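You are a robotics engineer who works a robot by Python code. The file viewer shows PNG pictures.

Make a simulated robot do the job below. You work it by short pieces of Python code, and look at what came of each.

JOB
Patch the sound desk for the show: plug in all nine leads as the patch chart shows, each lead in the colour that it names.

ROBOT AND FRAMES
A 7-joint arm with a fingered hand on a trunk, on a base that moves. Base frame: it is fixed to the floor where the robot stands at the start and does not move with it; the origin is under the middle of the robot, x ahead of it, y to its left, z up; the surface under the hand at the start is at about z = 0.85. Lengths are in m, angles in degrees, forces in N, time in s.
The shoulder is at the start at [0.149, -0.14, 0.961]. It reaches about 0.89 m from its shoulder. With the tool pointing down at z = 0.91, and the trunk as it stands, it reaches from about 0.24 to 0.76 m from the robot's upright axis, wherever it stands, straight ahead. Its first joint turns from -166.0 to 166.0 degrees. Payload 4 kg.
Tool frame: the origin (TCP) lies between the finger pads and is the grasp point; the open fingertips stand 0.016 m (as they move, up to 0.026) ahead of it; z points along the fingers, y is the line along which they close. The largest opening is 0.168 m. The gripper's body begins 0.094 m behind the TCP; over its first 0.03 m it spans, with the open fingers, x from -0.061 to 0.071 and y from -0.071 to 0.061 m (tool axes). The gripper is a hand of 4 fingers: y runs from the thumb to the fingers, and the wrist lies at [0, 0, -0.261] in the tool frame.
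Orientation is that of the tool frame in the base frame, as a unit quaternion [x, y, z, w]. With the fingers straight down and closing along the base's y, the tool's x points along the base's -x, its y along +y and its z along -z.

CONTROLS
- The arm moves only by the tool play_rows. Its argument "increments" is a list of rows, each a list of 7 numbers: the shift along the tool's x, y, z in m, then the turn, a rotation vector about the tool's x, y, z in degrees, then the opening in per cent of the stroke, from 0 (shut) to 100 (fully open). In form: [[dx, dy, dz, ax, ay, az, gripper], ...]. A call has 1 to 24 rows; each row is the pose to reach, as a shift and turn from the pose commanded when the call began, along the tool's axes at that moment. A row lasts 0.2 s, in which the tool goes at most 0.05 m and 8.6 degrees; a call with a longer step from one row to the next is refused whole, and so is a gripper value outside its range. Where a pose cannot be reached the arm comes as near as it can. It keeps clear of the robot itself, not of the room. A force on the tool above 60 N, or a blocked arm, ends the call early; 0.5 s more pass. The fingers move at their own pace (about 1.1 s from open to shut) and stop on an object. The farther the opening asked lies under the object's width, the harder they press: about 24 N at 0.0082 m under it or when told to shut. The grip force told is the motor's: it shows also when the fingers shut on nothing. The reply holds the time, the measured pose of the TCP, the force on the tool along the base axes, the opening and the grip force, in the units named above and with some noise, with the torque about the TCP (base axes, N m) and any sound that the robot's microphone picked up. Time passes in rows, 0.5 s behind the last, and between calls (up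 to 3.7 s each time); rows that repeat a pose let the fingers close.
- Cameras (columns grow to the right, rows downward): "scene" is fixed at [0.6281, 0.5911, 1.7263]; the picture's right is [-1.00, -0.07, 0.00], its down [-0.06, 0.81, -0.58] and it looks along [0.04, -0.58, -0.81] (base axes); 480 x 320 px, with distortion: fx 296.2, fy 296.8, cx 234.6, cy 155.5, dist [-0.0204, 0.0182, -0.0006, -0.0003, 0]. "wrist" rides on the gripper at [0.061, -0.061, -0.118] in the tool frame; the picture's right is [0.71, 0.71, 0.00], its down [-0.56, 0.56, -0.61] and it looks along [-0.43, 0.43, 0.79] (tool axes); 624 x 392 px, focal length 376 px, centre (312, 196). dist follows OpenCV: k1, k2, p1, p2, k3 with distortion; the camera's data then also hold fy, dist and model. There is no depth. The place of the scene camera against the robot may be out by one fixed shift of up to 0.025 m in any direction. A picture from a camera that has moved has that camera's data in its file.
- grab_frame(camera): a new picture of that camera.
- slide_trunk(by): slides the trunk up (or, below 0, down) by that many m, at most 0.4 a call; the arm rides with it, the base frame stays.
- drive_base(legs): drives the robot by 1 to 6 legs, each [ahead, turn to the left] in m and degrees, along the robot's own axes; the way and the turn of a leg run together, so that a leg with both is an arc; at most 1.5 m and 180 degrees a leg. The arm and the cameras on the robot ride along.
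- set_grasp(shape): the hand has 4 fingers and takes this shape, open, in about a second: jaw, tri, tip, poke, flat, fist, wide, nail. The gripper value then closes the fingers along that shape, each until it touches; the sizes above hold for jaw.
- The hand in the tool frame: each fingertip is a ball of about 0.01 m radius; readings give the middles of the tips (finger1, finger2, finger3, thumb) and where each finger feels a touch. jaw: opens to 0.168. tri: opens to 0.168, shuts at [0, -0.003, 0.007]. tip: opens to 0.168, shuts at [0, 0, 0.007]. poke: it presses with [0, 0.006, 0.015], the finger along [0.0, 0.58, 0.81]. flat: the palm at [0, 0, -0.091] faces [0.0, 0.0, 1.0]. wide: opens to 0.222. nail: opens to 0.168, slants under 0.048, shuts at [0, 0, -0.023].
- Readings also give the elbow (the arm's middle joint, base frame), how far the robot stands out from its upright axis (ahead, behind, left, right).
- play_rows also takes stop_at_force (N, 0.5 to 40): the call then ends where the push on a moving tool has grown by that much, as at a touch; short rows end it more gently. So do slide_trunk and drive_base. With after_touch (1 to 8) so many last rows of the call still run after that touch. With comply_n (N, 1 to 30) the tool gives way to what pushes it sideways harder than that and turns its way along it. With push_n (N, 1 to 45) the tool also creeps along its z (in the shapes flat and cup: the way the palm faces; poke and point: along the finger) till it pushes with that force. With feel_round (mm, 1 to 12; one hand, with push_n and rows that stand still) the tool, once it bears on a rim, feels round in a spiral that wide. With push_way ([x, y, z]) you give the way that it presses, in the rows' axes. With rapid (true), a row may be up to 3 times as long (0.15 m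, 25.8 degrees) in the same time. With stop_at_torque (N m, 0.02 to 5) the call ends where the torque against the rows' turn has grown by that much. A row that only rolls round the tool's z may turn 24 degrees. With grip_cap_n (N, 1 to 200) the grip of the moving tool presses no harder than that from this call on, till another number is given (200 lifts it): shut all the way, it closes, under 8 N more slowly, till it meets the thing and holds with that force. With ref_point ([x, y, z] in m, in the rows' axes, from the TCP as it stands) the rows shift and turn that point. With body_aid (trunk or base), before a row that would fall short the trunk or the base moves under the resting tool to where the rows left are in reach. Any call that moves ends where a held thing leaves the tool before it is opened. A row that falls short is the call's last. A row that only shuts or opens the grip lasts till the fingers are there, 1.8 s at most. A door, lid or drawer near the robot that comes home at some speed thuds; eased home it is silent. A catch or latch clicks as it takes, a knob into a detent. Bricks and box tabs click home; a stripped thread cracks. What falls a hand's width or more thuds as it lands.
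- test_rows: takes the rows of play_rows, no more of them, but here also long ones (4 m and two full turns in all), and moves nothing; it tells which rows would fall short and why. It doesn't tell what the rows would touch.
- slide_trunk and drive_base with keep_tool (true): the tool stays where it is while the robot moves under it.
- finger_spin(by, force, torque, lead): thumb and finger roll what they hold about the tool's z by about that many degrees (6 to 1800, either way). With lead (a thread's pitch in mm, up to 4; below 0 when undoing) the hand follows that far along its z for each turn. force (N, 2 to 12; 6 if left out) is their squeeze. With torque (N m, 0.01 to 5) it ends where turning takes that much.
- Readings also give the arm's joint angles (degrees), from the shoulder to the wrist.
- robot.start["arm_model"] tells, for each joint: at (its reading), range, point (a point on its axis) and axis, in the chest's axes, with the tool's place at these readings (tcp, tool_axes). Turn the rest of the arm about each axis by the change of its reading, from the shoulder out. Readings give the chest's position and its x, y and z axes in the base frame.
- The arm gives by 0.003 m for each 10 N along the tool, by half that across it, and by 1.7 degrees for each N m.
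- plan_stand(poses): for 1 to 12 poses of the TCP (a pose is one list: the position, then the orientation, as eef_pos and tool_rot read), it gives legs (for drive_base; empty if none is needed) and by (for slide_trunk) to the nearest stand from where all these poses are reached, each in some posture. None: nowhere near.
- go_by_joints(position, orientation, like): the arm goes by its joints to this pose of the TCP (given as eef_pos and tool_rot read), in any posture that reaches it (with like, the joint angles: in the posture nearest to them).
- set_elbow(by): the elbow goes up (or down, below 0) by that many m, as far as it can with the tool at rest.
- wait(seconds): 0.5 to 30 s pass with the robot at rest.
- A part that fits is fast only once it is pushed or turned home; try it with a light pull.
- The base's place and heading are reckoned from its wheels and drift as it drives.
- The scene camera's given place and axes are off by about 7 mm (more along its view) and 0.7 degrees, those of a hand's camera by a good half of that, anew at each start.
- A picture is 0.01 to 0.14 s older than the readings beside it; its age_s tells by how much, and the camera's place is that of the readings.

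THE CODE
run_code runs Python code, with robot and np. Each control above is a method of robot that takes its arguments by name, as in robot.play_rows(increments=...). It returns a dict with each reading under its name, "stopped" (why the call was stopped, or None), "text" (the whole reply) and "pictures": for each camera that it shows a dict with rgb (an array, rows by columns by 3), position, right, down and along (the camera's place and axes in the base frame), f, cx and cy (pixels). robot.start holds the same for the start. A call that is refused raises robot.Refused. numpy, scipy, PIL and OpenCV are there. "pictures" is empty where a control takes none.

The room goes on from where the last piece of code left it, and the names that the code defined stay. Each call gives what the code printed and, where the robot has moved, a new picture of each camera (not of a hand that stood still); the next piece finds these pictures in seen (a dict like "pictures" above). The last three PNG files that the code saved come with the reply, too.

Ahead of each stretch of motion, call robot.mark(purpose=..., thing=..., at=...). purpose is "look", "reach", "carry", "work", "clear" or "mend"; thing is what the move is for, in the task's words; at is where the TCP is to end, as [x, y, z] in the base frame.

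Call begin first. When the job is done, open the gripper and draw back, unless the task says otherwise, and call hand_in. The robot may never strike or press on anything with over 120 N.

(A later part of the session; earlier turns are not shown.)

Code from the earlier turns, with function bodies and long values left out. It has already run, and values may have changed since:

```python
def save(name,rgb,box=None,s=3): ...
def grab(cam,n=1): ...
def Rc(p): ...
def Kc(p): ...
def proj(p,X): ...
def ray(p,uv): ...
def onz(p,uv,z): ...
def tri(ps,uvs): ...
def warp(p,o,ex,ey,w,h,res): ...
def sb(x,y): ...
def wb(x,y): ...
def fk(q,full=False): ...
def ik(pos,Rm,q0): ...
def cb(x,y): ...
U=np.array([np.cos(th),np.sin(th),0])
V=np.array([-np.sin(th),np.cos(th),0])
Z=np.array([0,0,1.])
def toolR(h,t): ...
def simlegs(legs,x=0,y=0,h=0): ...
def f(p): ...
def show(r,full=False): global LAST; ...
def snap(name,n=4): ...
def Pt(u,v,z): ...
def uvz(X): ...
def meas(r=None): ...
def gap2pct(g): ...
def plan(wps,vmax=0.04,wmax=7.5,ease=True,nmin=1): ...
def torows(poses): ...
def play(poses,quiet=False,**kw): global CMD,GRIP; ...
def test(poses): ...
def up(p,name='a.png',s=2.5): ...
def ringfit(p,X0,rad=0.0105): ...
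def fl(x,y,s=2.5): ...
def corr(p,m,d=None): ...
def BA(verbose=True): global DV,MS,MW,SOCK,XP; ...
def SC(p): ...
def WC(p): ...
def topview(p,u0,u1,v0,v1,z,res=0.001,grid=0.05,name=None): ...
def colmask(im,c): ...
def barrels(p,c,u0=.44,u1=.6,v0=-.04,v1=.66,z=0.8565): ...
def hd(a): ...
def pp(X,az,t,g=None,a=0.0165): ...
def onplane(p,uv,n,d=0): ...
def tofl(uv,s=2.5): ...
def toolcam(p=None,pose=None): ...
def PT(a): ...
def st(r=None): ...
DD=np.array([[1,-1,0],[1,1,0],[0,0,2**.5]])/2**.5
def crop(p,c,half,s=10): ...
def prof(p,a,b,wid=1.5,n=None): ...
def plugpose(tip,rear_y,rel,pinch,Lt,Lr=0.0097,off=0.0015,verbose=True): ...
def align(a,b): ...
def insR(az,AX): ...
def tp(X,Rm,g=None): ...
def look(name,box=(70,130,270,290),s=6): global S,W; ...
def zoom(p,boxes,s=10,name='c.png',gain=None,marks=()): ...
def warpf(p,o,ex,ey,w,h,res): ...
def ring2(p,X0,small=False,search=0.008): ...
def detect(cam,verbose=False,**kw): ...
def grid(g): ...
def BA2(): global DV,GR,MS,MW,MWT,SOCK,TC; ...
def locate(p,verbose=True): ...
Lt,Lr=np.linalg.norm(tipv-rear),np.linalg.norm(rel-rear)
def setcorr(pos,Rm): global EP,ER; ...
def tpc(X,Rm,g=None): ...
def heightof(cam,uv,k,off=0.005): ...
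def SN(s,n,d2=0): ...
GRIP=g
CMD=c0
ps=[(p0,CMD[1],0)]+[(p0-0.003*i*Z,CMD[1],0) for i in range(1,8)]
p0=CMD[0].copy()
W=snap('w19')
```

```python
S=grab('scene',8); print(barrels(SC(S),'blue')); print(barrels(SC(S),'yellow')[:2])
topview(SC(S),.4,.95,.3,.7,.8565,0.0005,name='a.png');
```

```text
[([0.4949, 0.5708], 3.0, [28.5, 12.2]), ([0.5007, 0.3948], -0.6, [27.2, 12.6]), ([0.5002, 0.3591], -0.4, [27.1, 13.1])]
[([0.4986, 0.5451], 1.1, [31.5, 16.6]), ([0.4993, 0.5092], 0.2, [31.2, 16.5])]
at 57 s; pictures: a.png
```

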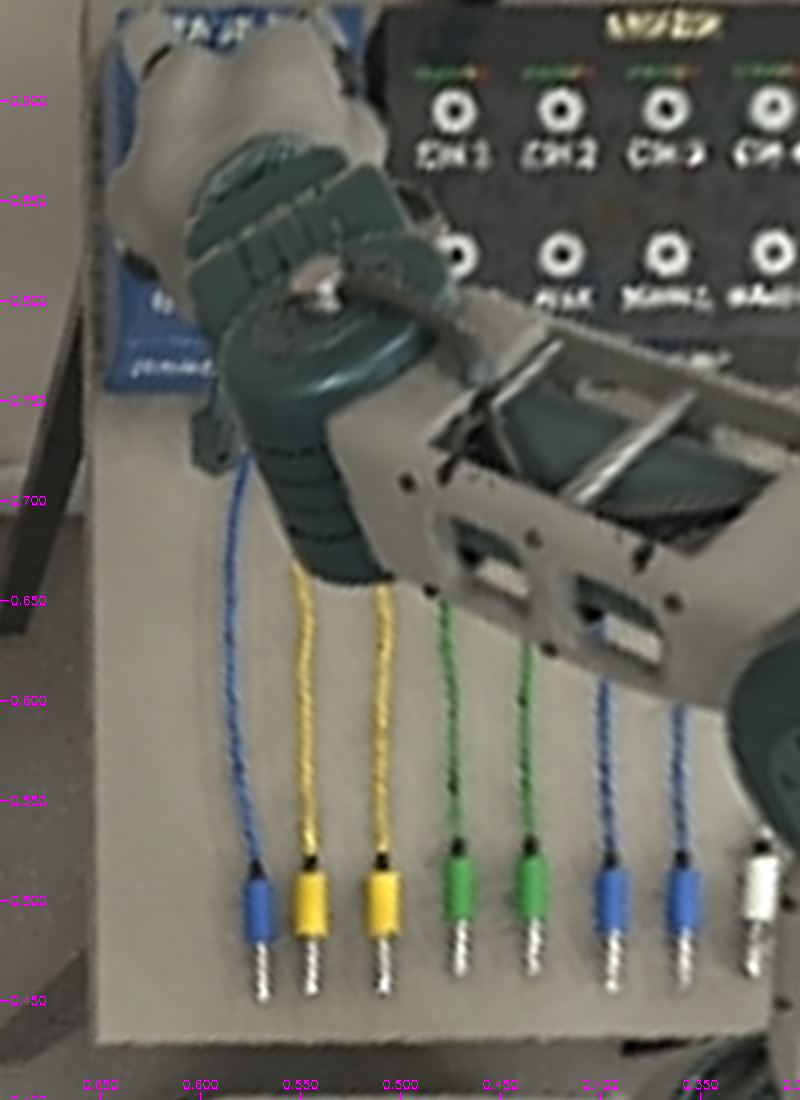

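```python
def gpose(rear,az,g=None,ds=0,dz=0,dl=0,t=-45,s0=-12.4):
    """grasp pose for a lying plug whose barrel ends at rear (u,v); ds back along the cable, dl to the left, dz up"""
    Rm=toolR(hd(az),t); h=hd(az)
    p=Pt(rear[0],rear[1],0.85+0.0276)+(s0*1e-3+ds)*h+dz*Z+dl*np.cross(Z,h)
    return (p,Rm,None if g is None else gap2pct(g))
def rearof(c,az): return (c[0]+0.0152*np.cos(np.radians(az)),c[1]+0.0152*np.sin(np.radians(az)))
def leave(pre,vmid=None):
    p0,R0=CMD; a=uvz(p0); b=uvz(pre[0]); g=gap2pct(0.038)
    h0=R0[:,2].copy(); h0[2]=0; h0/=np.linalg.norm(h0); az0=np.degrees(np.arctan2(h0@V,h0@U))
    h1=-pre[1][:,2].copy(); h1[2]=0; az1=np.degrees(np.arctan2(h1@V,h1@U))
    mix=lambda f:(a[0]+(b[0]-a[0])*f,a[1]+(b[1]-a[1])*f)
    return [(p0+0.012*Z-0.004*h0,R0,g),(p0+0.04*Z-0.03*h0,R0,g),(Pt(*mix(.5),1.0),toolR(hd((az0+az1)/2),8),g),(Pt(*mix(.88),b[2]+0.04),toolR(hd(az1),-36),pre[2]),pre]
rear=rearof((0.4949,0.5708),3.0)
pre=gpose(rear,3,0.036,ds=0.02,dz=0.018,dl=0.002)
wps=leave(pre); g=wps[0][2]
ps=[(CMD[0]+0.002*Z,CMD[1],g)]; c0=list(CMD); g0=GRIP; CMD=[ps[0][0],CMD[1]]; GRIP=g; ps+=plan(wps); CMD=c0; print(len(ps)); test(ps)
robot.mark(purpose='clear',thing='blue plug in STAGE BOX: CREW',at=wps[1][0].round(3).tolist())
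robot.mark(purpose='reach',thing='blue lead, second plug',at=pre[0].round(3).tolist())
play(ps); st(); look('w20'); print(barrels(toolcam(W,CMD),'blue'),barrels(toolcam(W,CMD),'yellow'))
```

```text
19
every row is in reach
fingertips at the last pose, as now bent (base frame): [[0.688, 0.346, 0.894], [0.701, 0.341, 0.886], [0.695, 0.328, 0.886], [0.686, 0.332, 0.894]]
t 61.6 stop None pos [0.6958, 0.3351, 0.894] F [-0.2, 0.6, 0.2] gap 0.0367 gf 0.1
 uvz [0.5166 0.5741 0.894 ] err mm [-1.   0.1 -1.6] deg [ 0.08  0.06 -0.25] q [-36.4, 14.2, 40.9, 103.2, -52.4, 72.7, 20.0] chest 1.0917
  tips(d1,d2,z) [[19.4, 19.9, 7.0], [-19.4, 19.2, 6.7], [-19.4, -19.6, 6.5], [19.7, -20.4, 7.5]] r [27.8, 27.3, 27.6, 28.4]
[([0.5049, 0.6572], 4.6, [24.4, 6.7]), ([0.4957, 0.5701], 2.6, [31.5, 13.2])] [([0.5083, 0.5436], -37.4, [15.2, 13.1])]
at 62 s; pictures: scene, wrist, a.png, b.png
```

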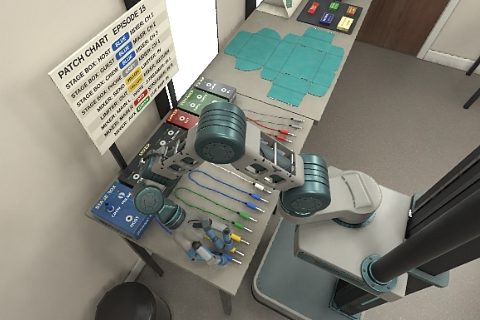

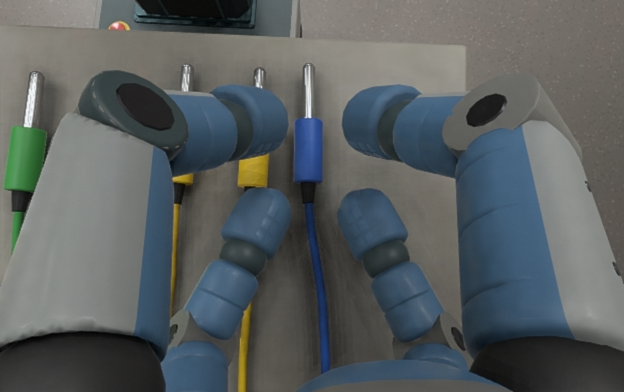

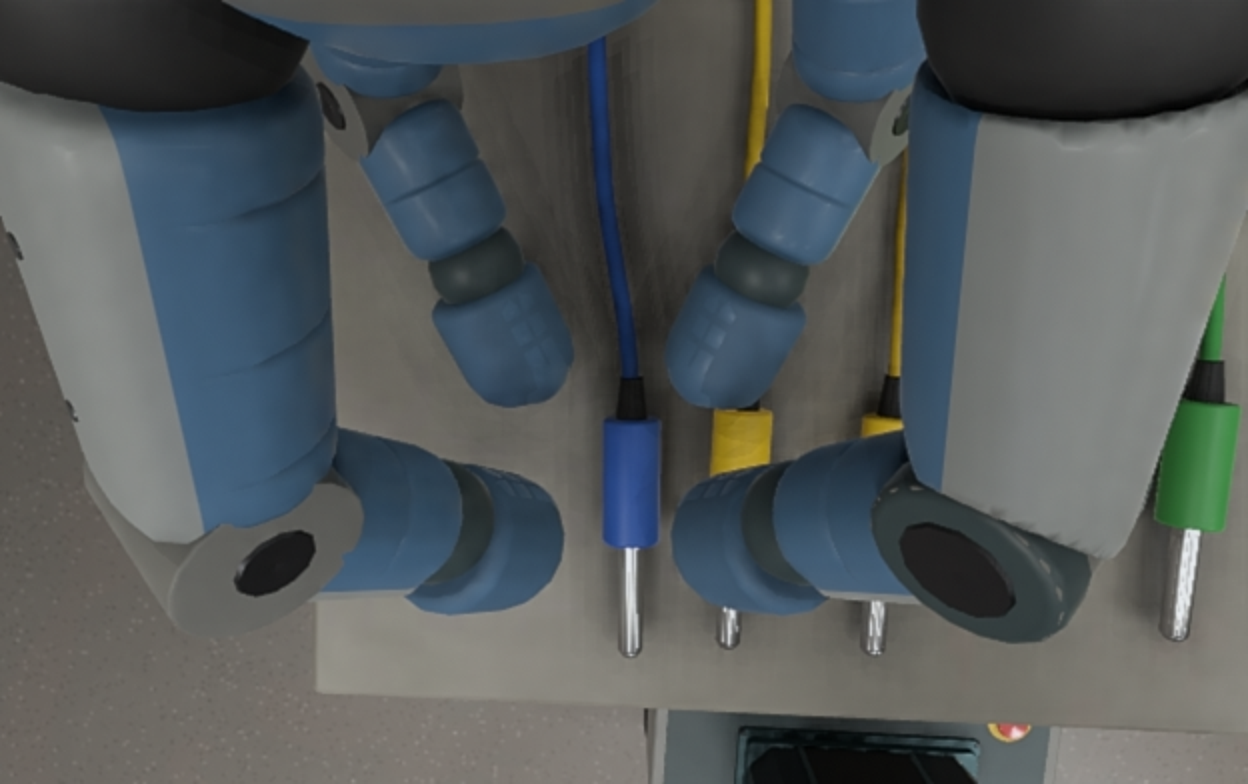

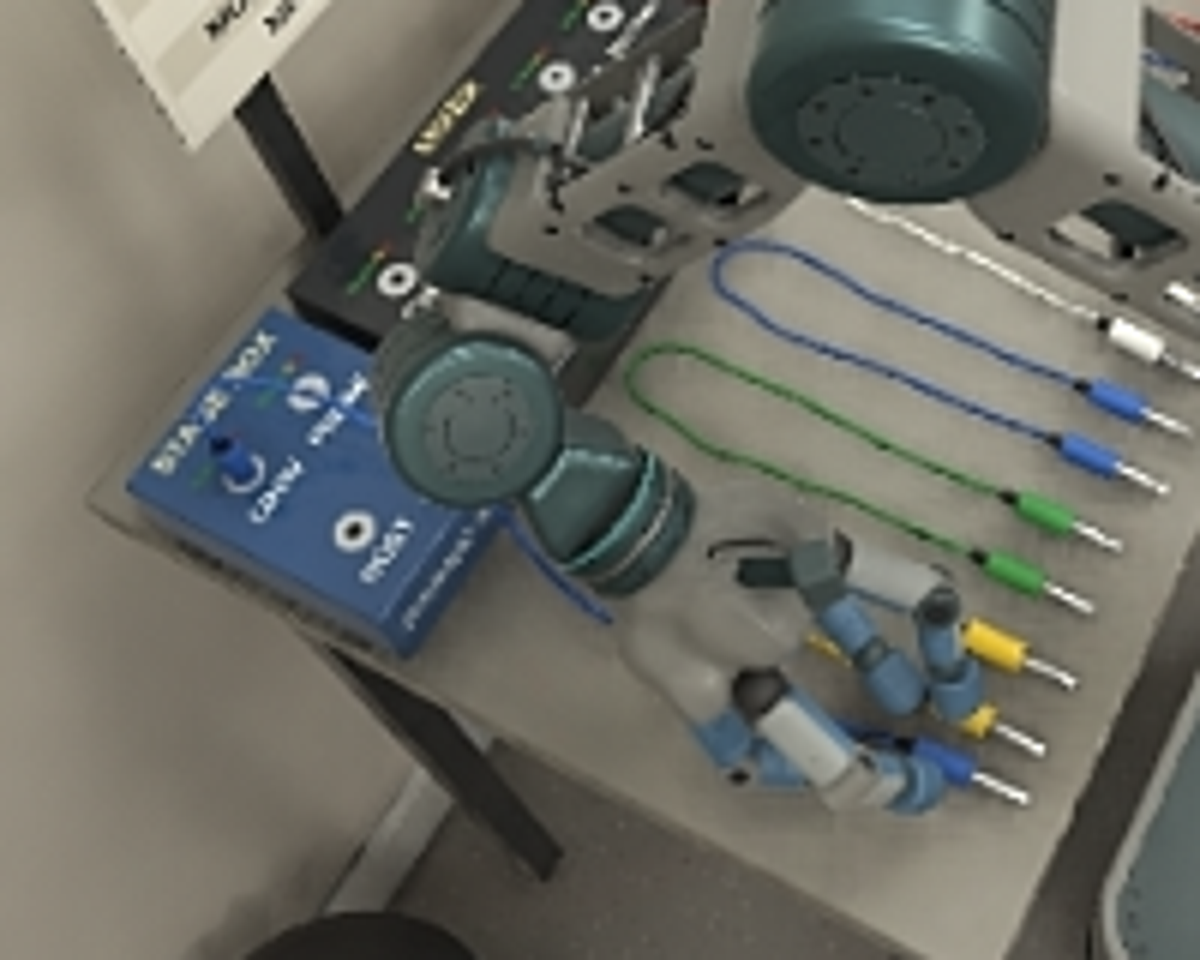

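```python
az=2.6; rear=rearof((0.4957,0.5701),az)
ps=plan([gpose(rear,az,0.034,ds=0.021,dz=0.005,dl=0.001),gpose(rear,az,0.034,ds=0.012,dz=0.003,dl=0.001),gpose(rear,az,0.034,ds=0.0,dz=0.003,dl=0.001)],vmax=0.006,ease=False)
play(ps,stop_at_force=6); st()
W=snap('w21'); up(W,s=2)
```

```text
t 63.4 stop None pos [0.6779, 0.3391, 0.8792] F [0.1, -0.3, 0.4] gap 0.035 gf 0.0
 uvz [0.4985 0.571  0.8792] err mm [ 0.1 -0.3 -1.4] deg [ 0.16 -0.03 -0.17] q [-35.5, 11.4, 39.1, 109.8, -44.7, 68.1, 13.3] chest 1.0917
  tips(d1,d2,z) [[18.6, 19.0, 6.7], [-19.6, 18.3, 6.3], [-19.7, -18.7, 6.6], [19.0, -19.5, 6.3]] r [26.6, 26.8, 27.1, 27.2]
at 63 s; pictures: scene, wrist, a.png
```

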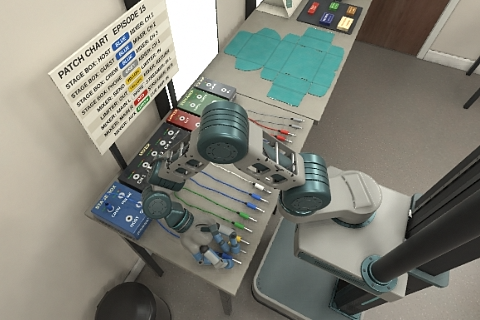

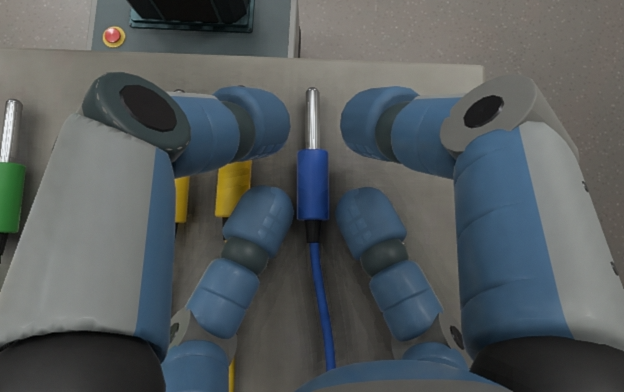

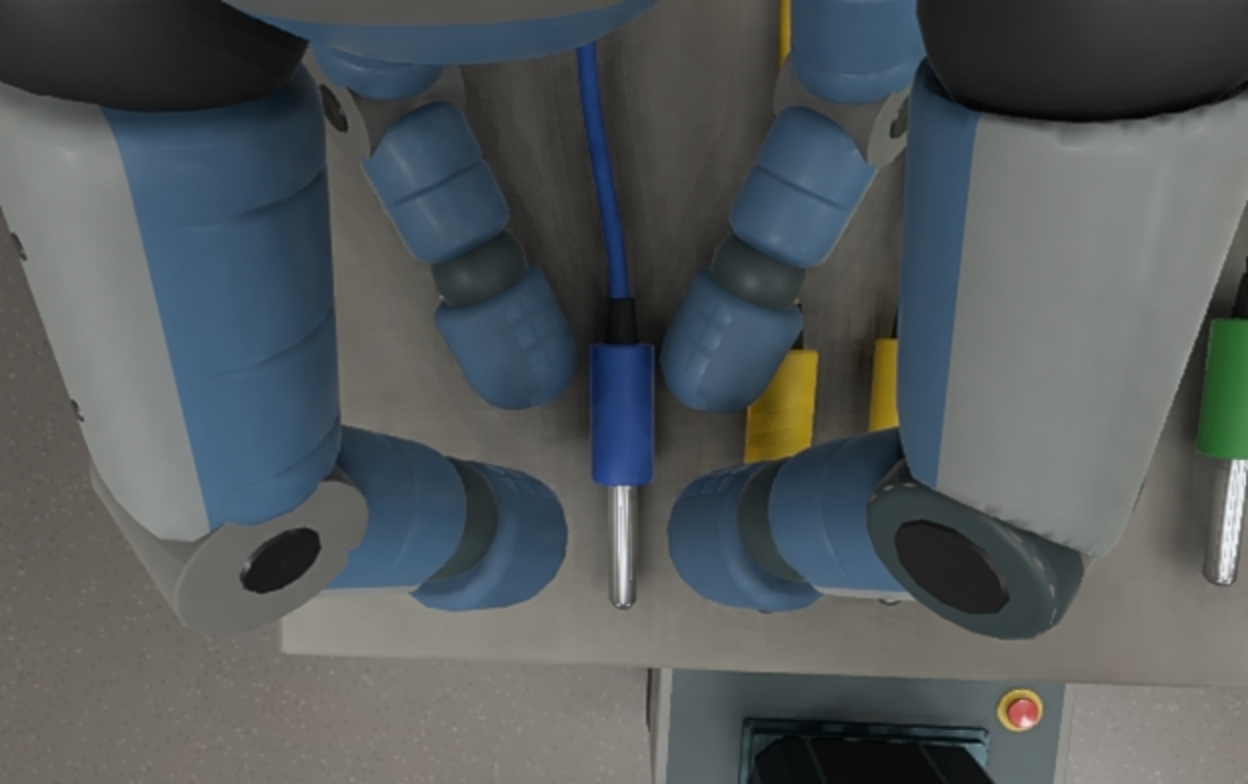

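```python
def close_rows(g_touch,dz,dl=0,ds=0,gc=0.012):
    p0,R0=CMD; h=-R0[:,2].copy(); h[2]=0; h/=np.linalg.norm(h); p1=p0+dl*np.cross(Z,h)+ds*h
    return [(p1+dz*0.5*Z,R0,gap2pct(g_touch)),(p1+dz*Z,R0,gap2pct(g_touch)),(p1+dz*Z,R0,gap2pct(g_touch))]+[(p1+(dz-0.0005)*Z,R0,gap2pct(gc))]*4
play(close_rows(0.029,-0.0035,dl=-0.0005),grip_cap_n=12); st()
W=snap('w22'); zoom(W,[(290,60,345,135),(285,195,345,260)])
```

```text
t 69.8 stop None pos [0.6763, 0.3372, 0.8766] F [-0.1, -0.2, 1.4] gap 0.0267 gf 12.0
 uvz [0.4978 0.5686 0.8766] err mm [-0.7 -2.1  0. ] deg [-0.03 -0.08 -0.21] q [-35.2, 11.1, 39.3, 110.1, -43.8, 67.7, 12.4] chest 1.0917
  tips(d1,d2,z) [[5.5, 5.4, -0.6], [-11.5, 11.9, 2.8], [-10.3, -10.4, 3.1], [10.2, -10.0, 1.6]] r [7.7, 16.5, 14.6, 14.3]
  touch [None, [-15.3, 5.4, 9.0], [-13.6, -6.1, 10.5], None]
   mean force [-0.13, -0.51, 0.8]
at 70 s; pictures: scene, wrist, c.png
```

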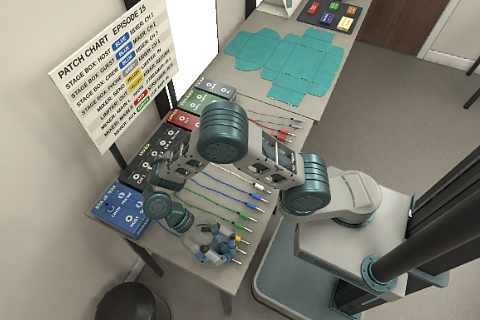

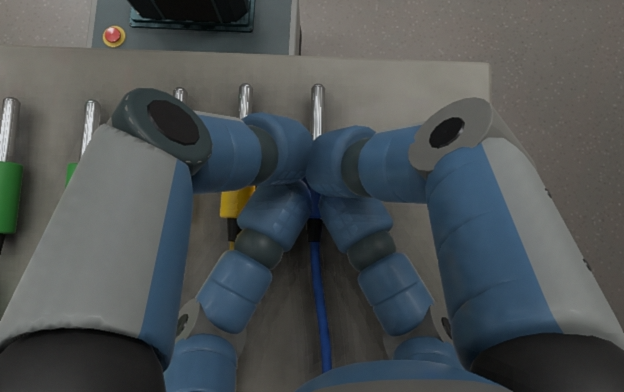

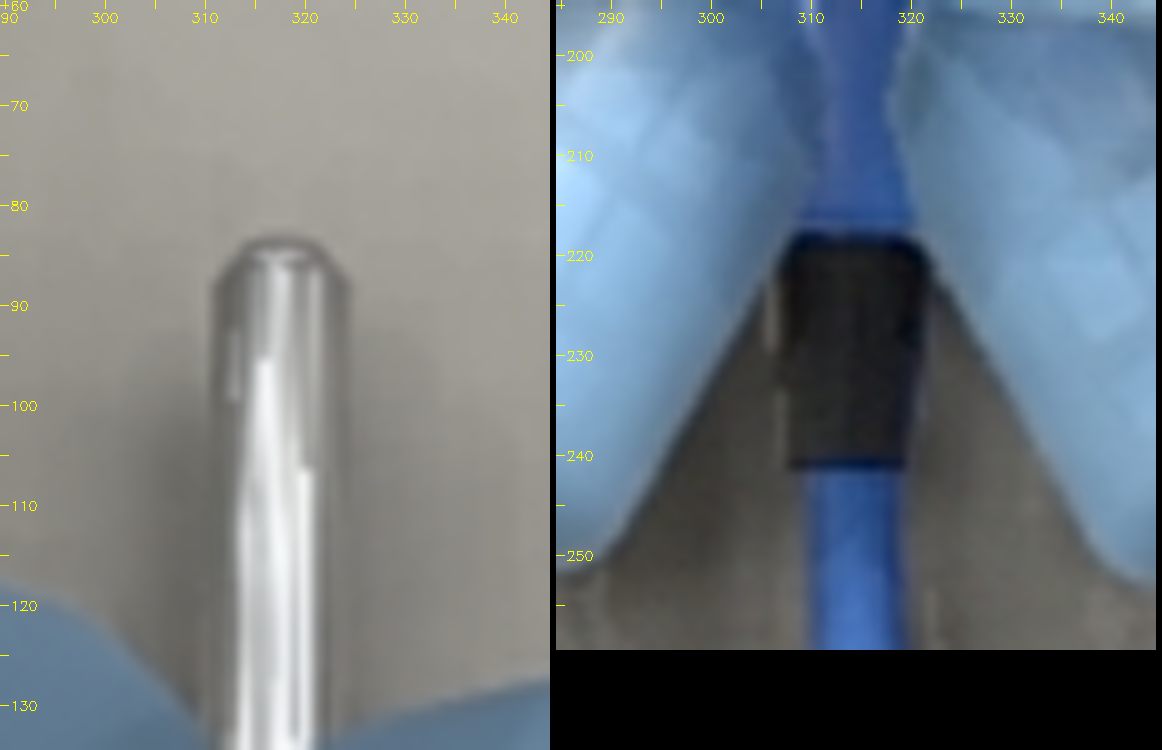

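```python
robot.mark(purpose='mend',thing='grip on the blue plug',at=CMD[0].round(3).tolist())
p0,R0=CMD[0].copy(),CMD[1]
ps=[(p0+0.002*Z,R0,gap2pct(0.031))]*2+[(p0+0.002*Z,R0,gap2pct(0.025))]*3
play(ps); st()
W=snap('w23'); up(W,s=2)
```

```text
t 71.4 stop None pos [0.6777, 0.3385, 0.8779] F [-0.9, 0.2, -1.4] gap 0.0246 gf 0.1
 uvz [0.4986 0.5703 0.8779] err mm [ 0.1 -0.4 -0.7] deg [ 0.16 -0.03 -0.17] q [-35.3, 11.3, 39.3, 109.7, -44.4, 68.0, 12.9] chest 1.0917
  tips(d1,d2,z) [[15.3, 15.8, 5.6], [-16.5, 16.9, 7.3], [-16.3, -14.9, 6.4], [15.6, -15.4, 7.7]] r [22.0, 23.6, 22.1, 21.9]
   mean force [-0.26, 0.15, 0.94]
at 71 s; pictures: scene, wrist, a.png
```

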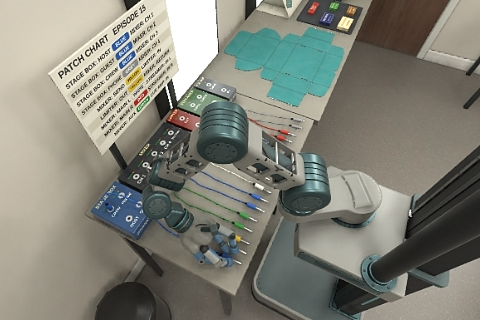

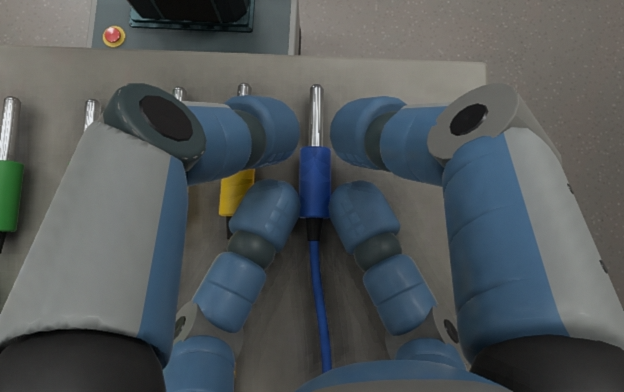

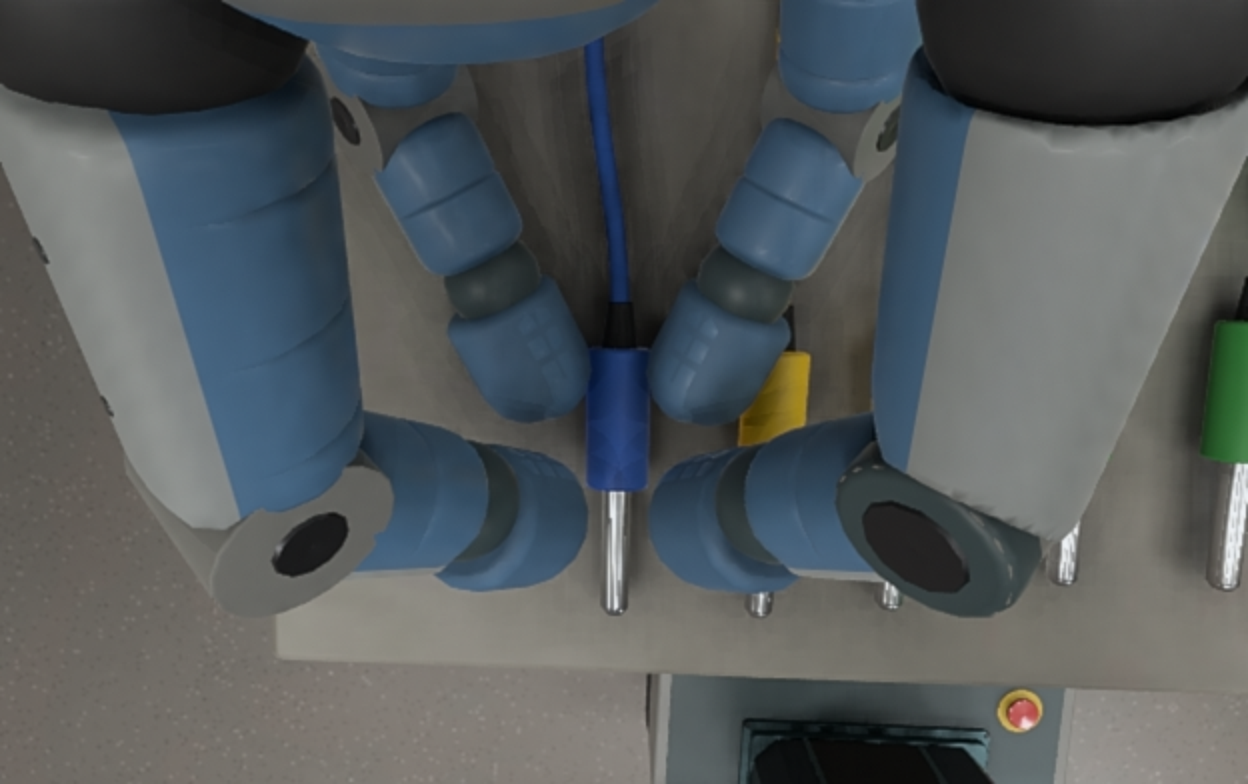

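```python
robot.mark(purpose='reach',thing='blue lead, second plug',at=(CMD[0]-0.002*Z).round(3).tolist())
p0,R0=CMD[0].copy(),CMD[1]
ps=[(p0-0.002*Z,R0,GRIP)]*2+[(p0-0.0025*Z,R0,gap2pct(0.010))]*4
play(ps,grip_cap_n=12); st()
W=snap('w24'); zoom(W,[(290,60,345,135),(285,195,345,260)])
```

```text
t 77.6 stop None pos [0.677, 0.3391, 0.8753] F [0.9, 0.4, 0.2] gap 0.0172 gf 11.8
 uvz [0.4977 0.5706 0.8753] err mm [-0.8 -0.1 -0.8] deg [ 0.07  0.02 -0.13] q [-35.4, 11.0, 39.6, 109.9, -43.9, 67.5, 12.5] chest 1.0917
  tips(d1,d2,z) [[6.2, 6.5, 2.2], [-13.2, 13.6, 6.4], [-12.4, -12.0, 6.6], [8.3, -7.6, 3.1]] r [9.0, 18.9, 17.2, 11.2]
  touch [None, [-14.4, 7.4, 6.7], [-13.9, -5.9, 7.2], None]
   mean force [0.27, 0.33, 0.1]
at 78 s; pictures: scene, wrist, c.png
```

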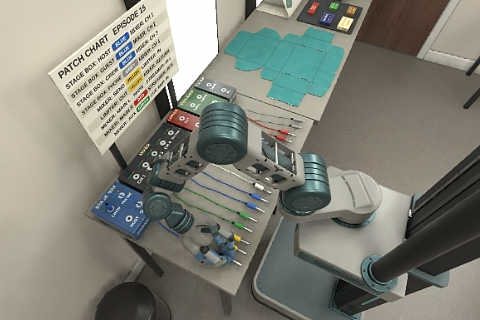

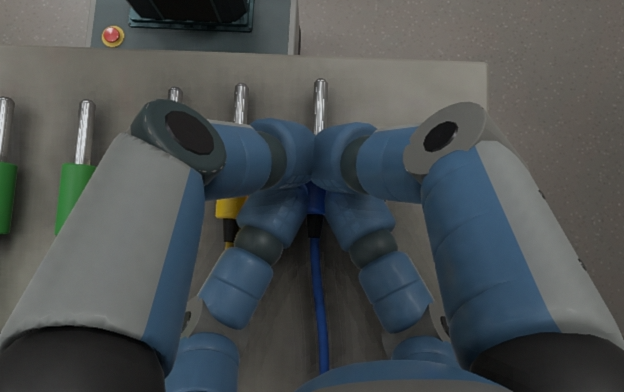

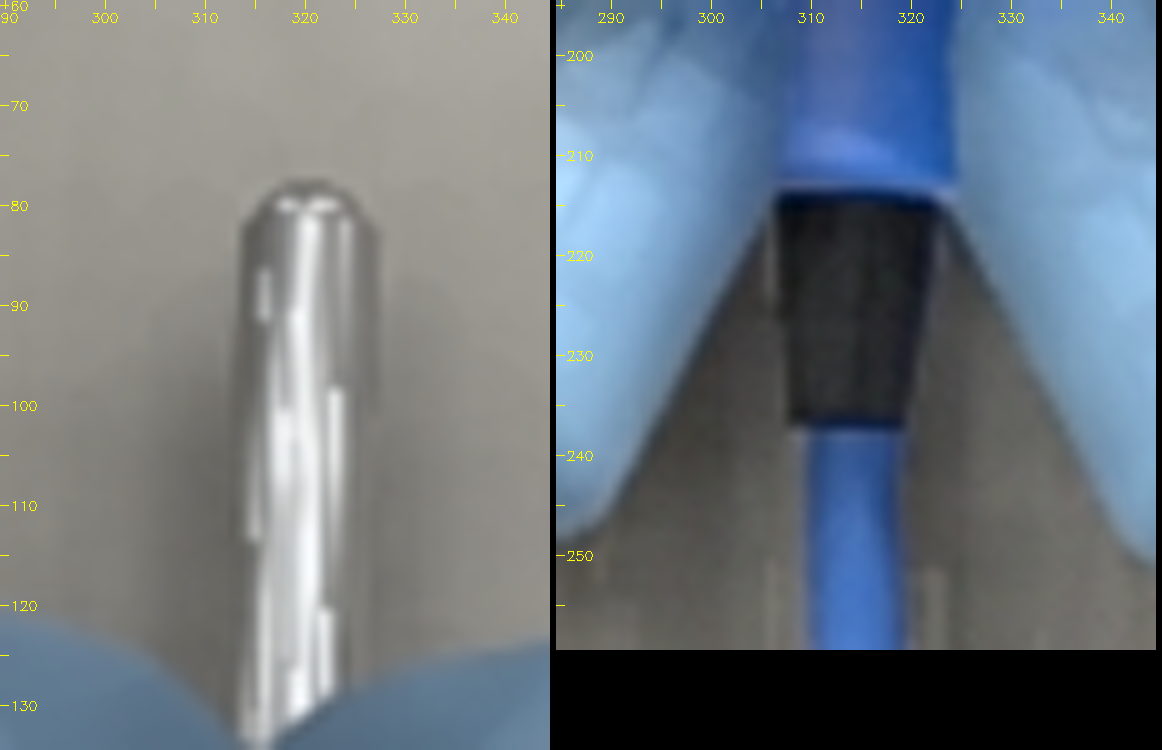

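```python
def pinchpt():
    t=LAST['touch']; return (DD@(np.array(t[1])+np.array(t[2]))/2*1e3)
TIP,AX=plugpose((320.5,77.3),213.6,(314.2,237.2),pinchpt(),Lt,Lr)
Ri=insR(0,AX); t0=CMD[0]+CMD[1]@TIP
robot.mark(purpose='carry',thing='blue lead, second plug to MIXER: CH 3',at=(SOCK['CH3']-Ri@TIP+0.012*Z).round(3).tolist())
wps=[tp(t0+0.035*Z+0.005*U,toolR(hd(2),-41)),tp(Pt(0.60,0.50,0.96),toolR(hd(0),-5)),tp(Pt(0.76,0.35,0.985),toolR(hd(0),32)),tp(Pt(0.872,0.29,0.975),Ri)]
ps=plan(wps,vmax=0.035); print(len(ps)); test(ps)
play(ps); st(); look('w25',(70,90,270,260))
```

```text
rear [-20.4   0.7   4.2] pitch,yaw [45.5  1.9] sd [0.6 0.1 0.7 0.8 0.2] tip [23.   2.7 46.9] pinch from rear 6.4 res [ 0.  -0.1 -0.  -1.   1.1  0.9  0. ]
18
every row is in reach
fingertips at the last pose, as now bent (base frame): [[0.899, -0.05, 1.017], [0.917, -0.05, 1.029], [0.907, -0.073, 1.028], [0.893, -0.063, 1.016]]
t 82.0 stop None pos [0.8987, -0.0582, 1.0237] F [0.0, 0.0, -0.6] gap 0.0172 gf 12.5
 uvz [0.8536 0.2872 1.0237] err mm [-1.1 -1.8 -0.6] deg [-0.12 -0.   -0.29] q [-0.6, -1.7, -4.5, 132.7, 3.3, 6.3, -44.9] chest 1.0918
  tips(d1,d2,z) [[6.2, 6.5, 2.2], [-13.2, 13.6, 6.4], [-11.5, -11.5, 4.9], [8.3, -7.6, 3.1]] r [9.0, 18.9, 16.2, 11.2]
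  touch [None, [-14.6, 8.1, 7.9], [-13.7, -5.1, 6.1], None]
at 83 s; pictures: scene, wrist, a.png, b.png
```

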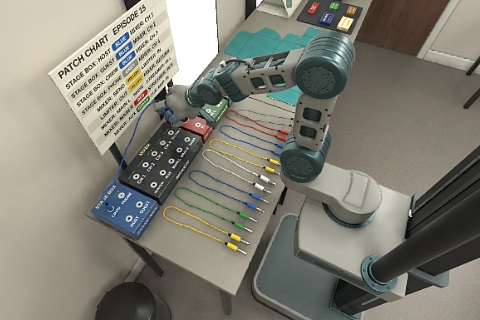

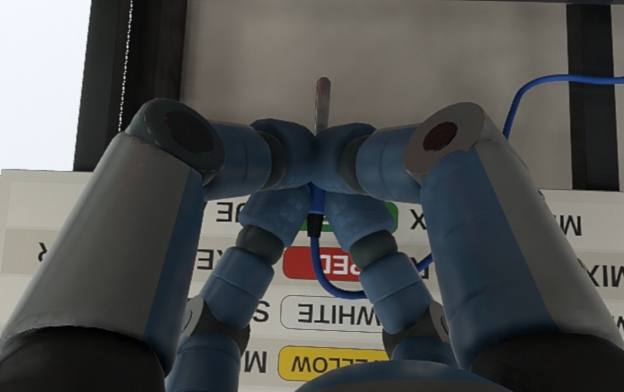

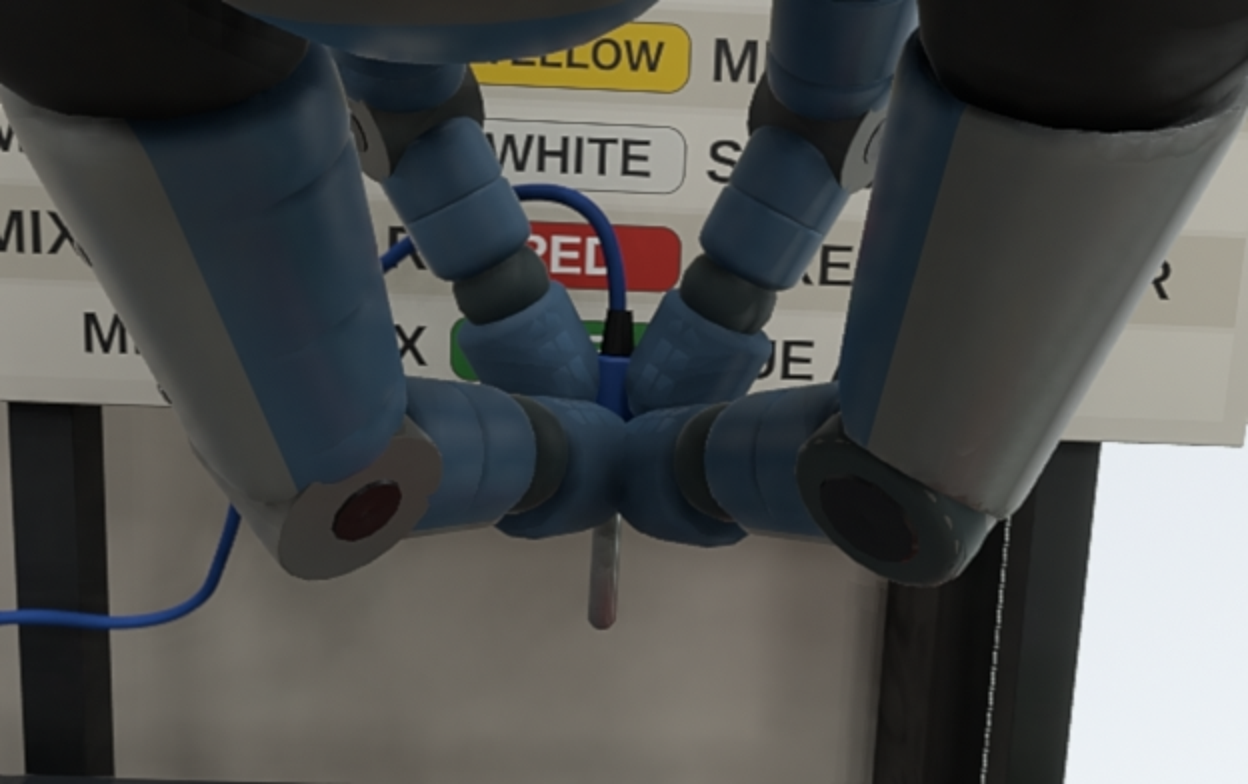

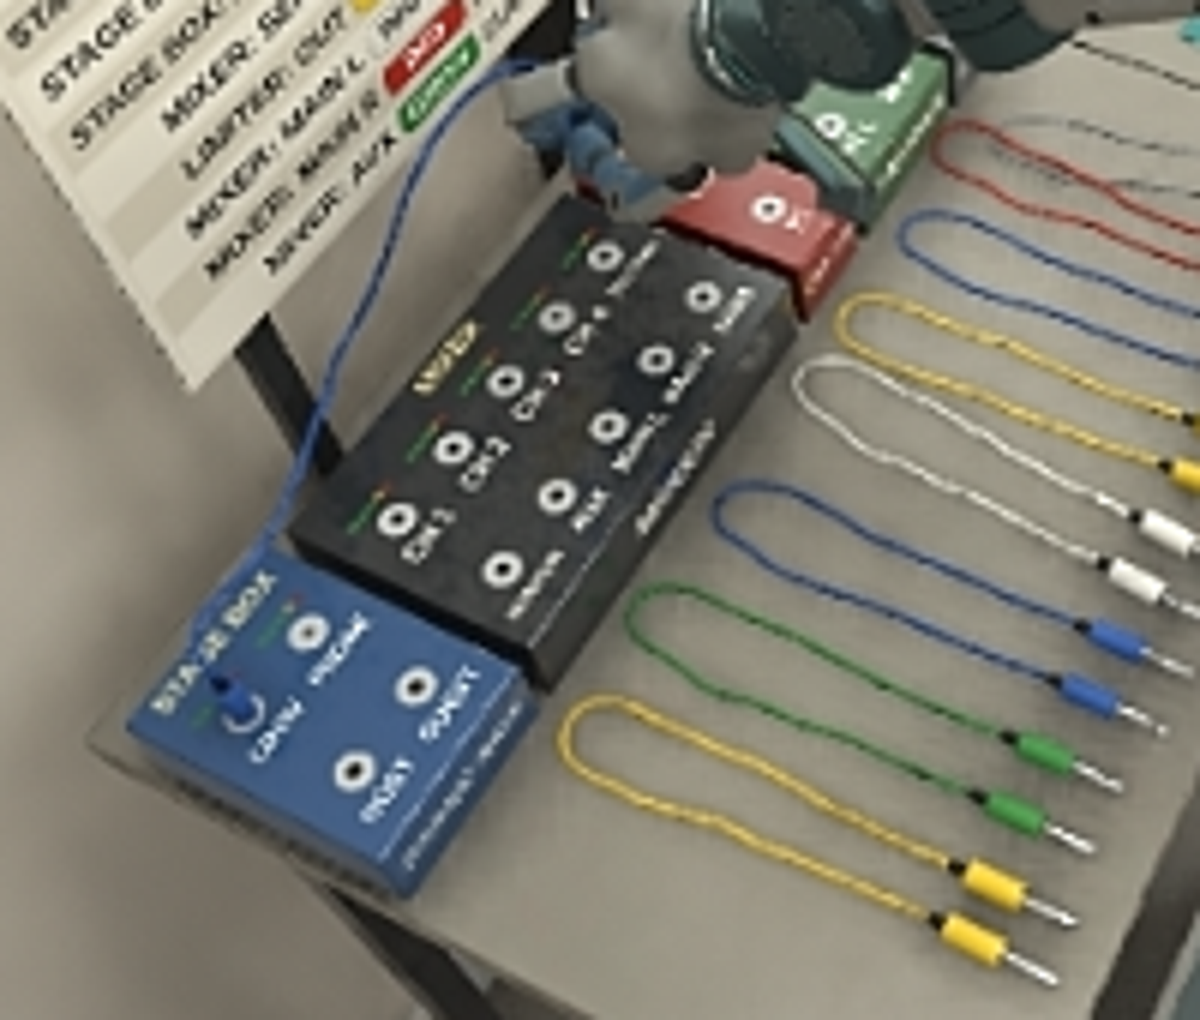

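```python
ps=plan([tp(Pt(0.88,0.35,0.94),Ri),tp(SOCK['CH3']+0.011*Z,Ri)],vmax=0.025)
play(ps); st(); look('w26',(70,90,270,260)); zoom(W,[(295,45,350,135),(290,195,340,255)])
pos,Rm,cam=locate(W)
```

```text
t 86.5 stop None pos [0.9326, 0.0407, 0.9656] F [0.4, 0.0, -1.1] gap 0.0178 gf 12.3
 uvz [0.8474 0.3915 0.9656] err mm [-0.5  2.5 -0.3] deg [-0.05 -0.21 -0.12] q [-15.2, -3.2, 6.3, 135.3, 14.7, -5.2, -31.6] chest 1.0918
  tips(d1,d2,z) [[6.2, 6.5, 2.2], [-13.2, 13.6, 6.4], [-10.2, -10.6, 5.9], [8.3, -7.6, 3.1]] r [9.0, 18.9, 14.7, 11.2]
  touch [None, [-14.4, 7.7, 8.0], [-13.7, -4.9, 7.7], None]
 seen ['CH1', 'CH3', 'CH4', 'RETURN'] d [ 0.87  1.05  1.51 -0.05 -0.05 -0.11] res 0.07 true-CMD mm [-1.   2.3 -0.9] deg [-0.08 -0.13 -0.38]
at 87 s; pictures: scene, wrist, a.png, b.png, c.png
```

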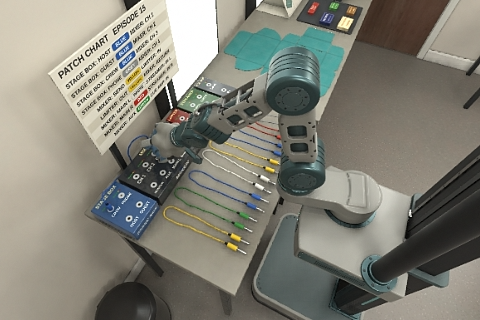

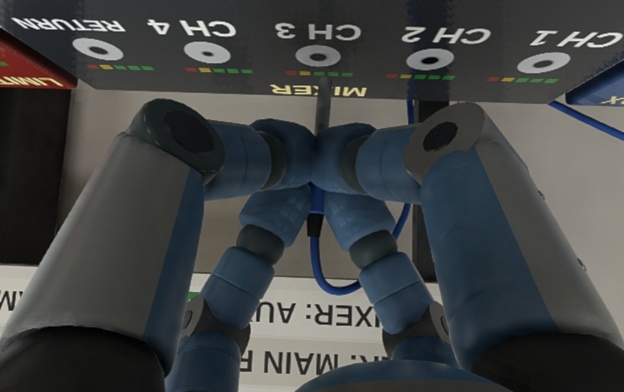

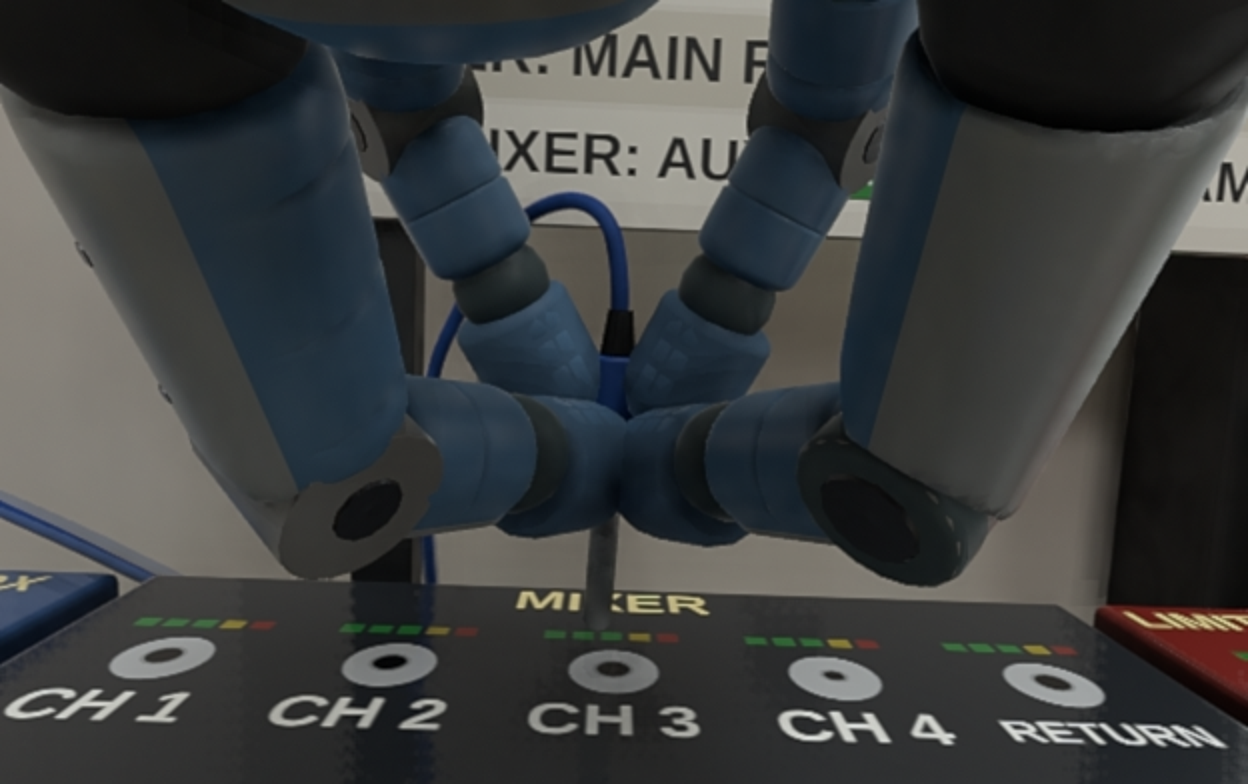

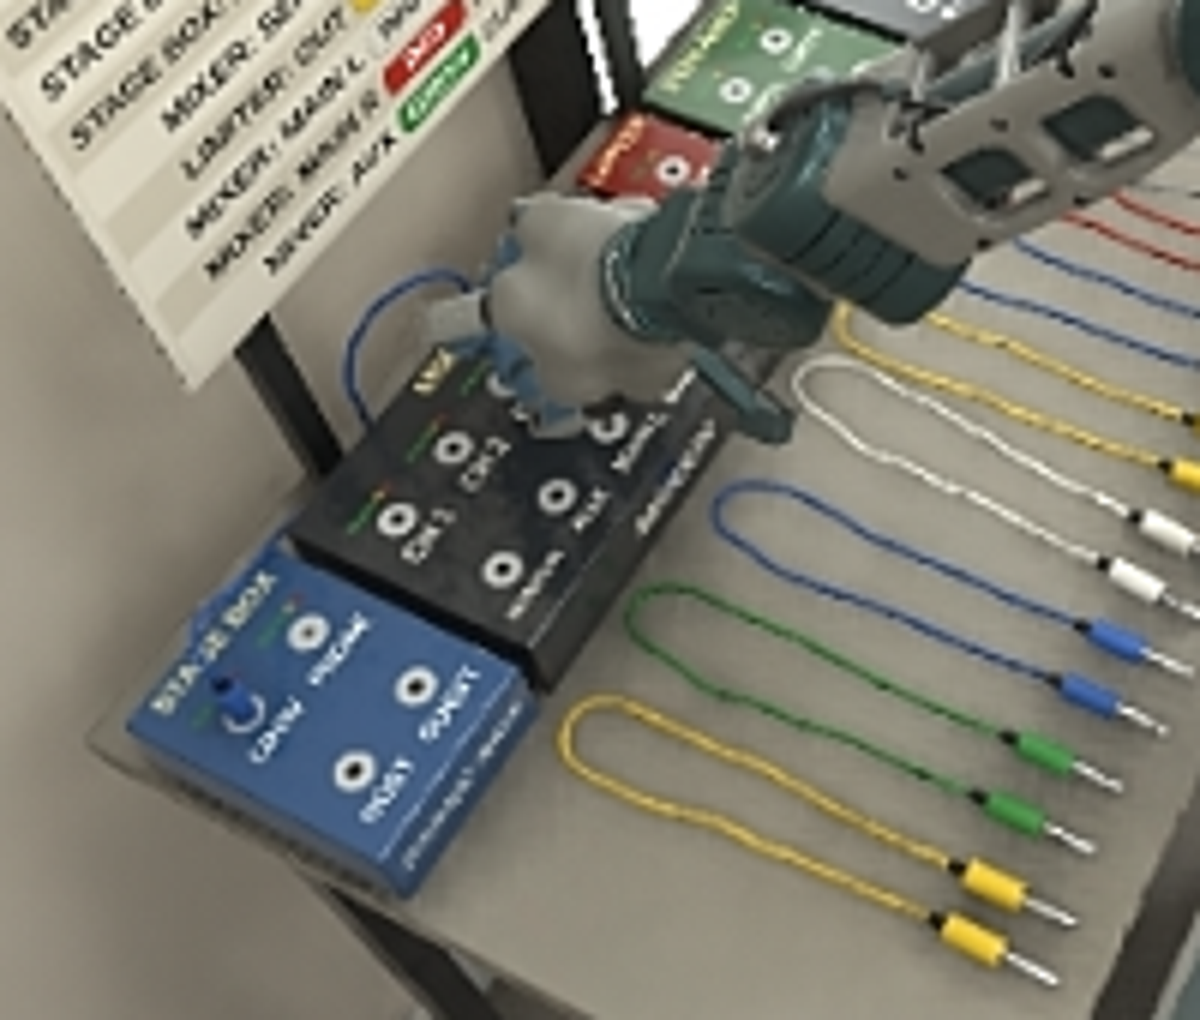

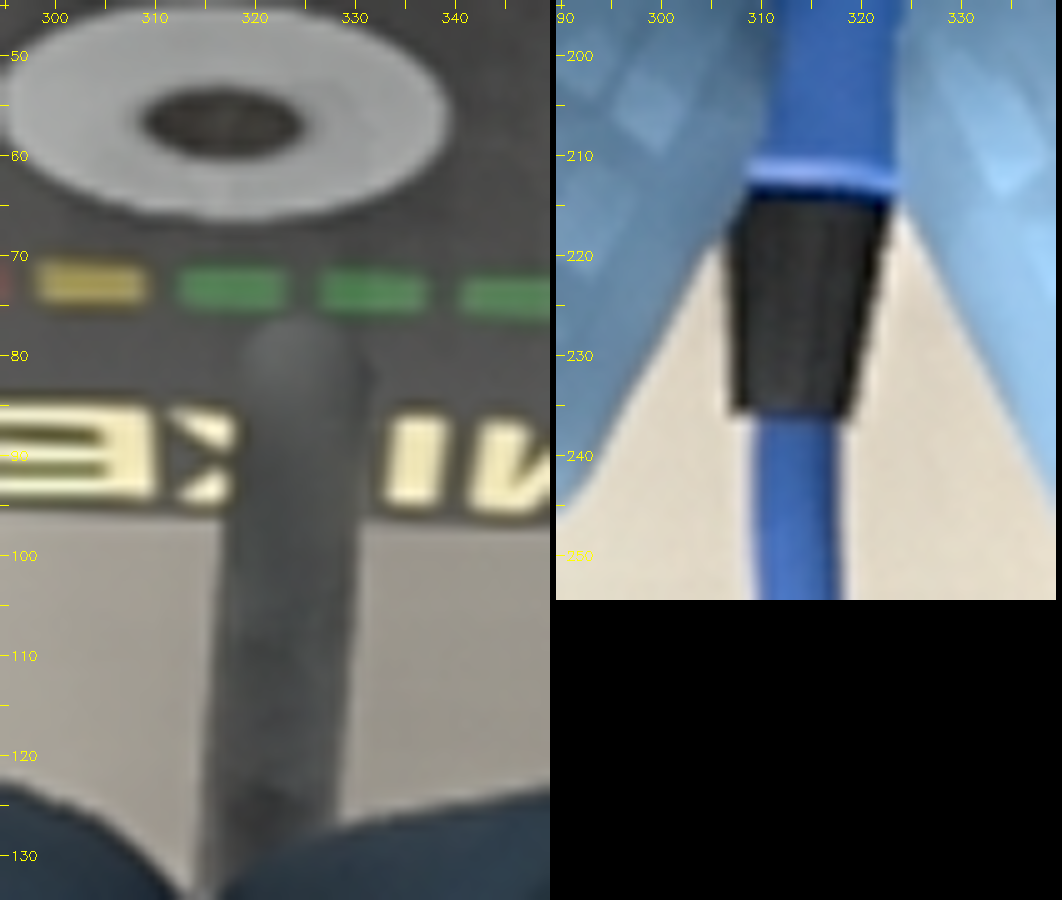

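```python
def aim(k,tip,rear_y,rel,L=None,az=0):
    global TIP,AX,Ri
    TIP,AX=plugpose(tip,rear_y,rel,pinchpt(),L or Lt,Lr); pos,Rm,cam=locate(W,False); setcorr(pos,Rm); Ri=insR(az,AX)
    print('tip-socket',(uvz(pos+Rm@TIP-SOCK[k])*1e3).round(1),'axis',uvz(Rm@AX))
def depth(k):
    mp,mR=meas(); return round(float((SOCK[k]-(mp+mR@TIP))[2])*1e3,1)
def enter(k,d=0.018,F=5,h=0.004):
    ps=plan([tpc(SOCK[k]+h*Z,Ri)],vmax=0.004,ease=False,nmin=2); p0,R0,g=ps[-1]
    n=int(np.ceil((h+d)/0.004)); ps+=[(p0-0.0015*Z,R0,g)]+[(p0-(0.0015+(h+d-0.0015)*i/n)*Z,R0,g) for i in range(1,n+1)]
    robot.mark(purpose='work',thing='plug into '+FULL[k],at=ps[-1][0].round(3).tolist())
    play(ps,stop_at_force=F); st(); print('depth',depth(k))
FULL={'CREW':'STAGE BOX: CREW','PHONE':'STAGE BOX: PHONE','HOST':'STAGE BOX: HOST','GUEST':'STAGE BOX: GUEST','CH1':'MIXER: CH 1','CH2':'MIXER: CH 2','CH3':'MIXER: CH 3','CH4':'MIXER: CH 4','RETURN':'MIXER: RETURN','AUX':'MIXER: AUX','MAINL':'MIXER: MAIN L','MAINR':'MIXER: MAIN R','SEND':'MIXER: SEND','LOUT':'LIMITER: OUT','LIN':'LIMITER: IN','SINL':'STREAMER: IN L','SINR':'STREAMER: IN R','CIN':'CUE AMP: IN'}
aim('CH3',(324.8,76.0),213.0,(313.2,235.9))
enter('CH3',d=0.014,F=4)
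W=snap('w27'); zoom(W,[(290,60,355,150),(285,195,345,260)])
```

```text
rear [-20.9   0.6   5.4] pitch,yaw [47.1  3.8] sd [0.6 0.1 0.7 0.8 0.2] tip [23.7  4.6 46.8] pinch from rear 6.7 res [ 0.  -0.2 -0.  -1.5  1.7  1.4  0.1]
tip-socket [-1.4  4.   9.7] axis [-0.0256  0.0326 -0.9991]
t 89.5 stop None pos [0.9304, 0.0357, 0.9416] F [-0.7, 0.7, 3.6] gap 0.0177 gf 11.5
 uvz [0.8473 0.3861 0.9416] err mm [-0.8 -0.5 -0.3] deg [-0.05 -0.3  -0.28] q [-15.8, -3.2, 11.1, 137.3, 16.8, -12.9, -30.6] chest 1.0919
  tips(d1,d2,z) [[6.2, 6.5, 2.2], [-13.2, 13.6, 6.4], [-10.2, -10.6, 5.9], [8.3, -7.6, 3.1]] r [9.0, 18.9, 14.7, 11.2]
  touch [None, [-15.1, 8.1, 8.3], [-11.8, -5.0, 6.5], None]
depth 13.3
at 90 s; pictures: scene, wrist, c.png
```

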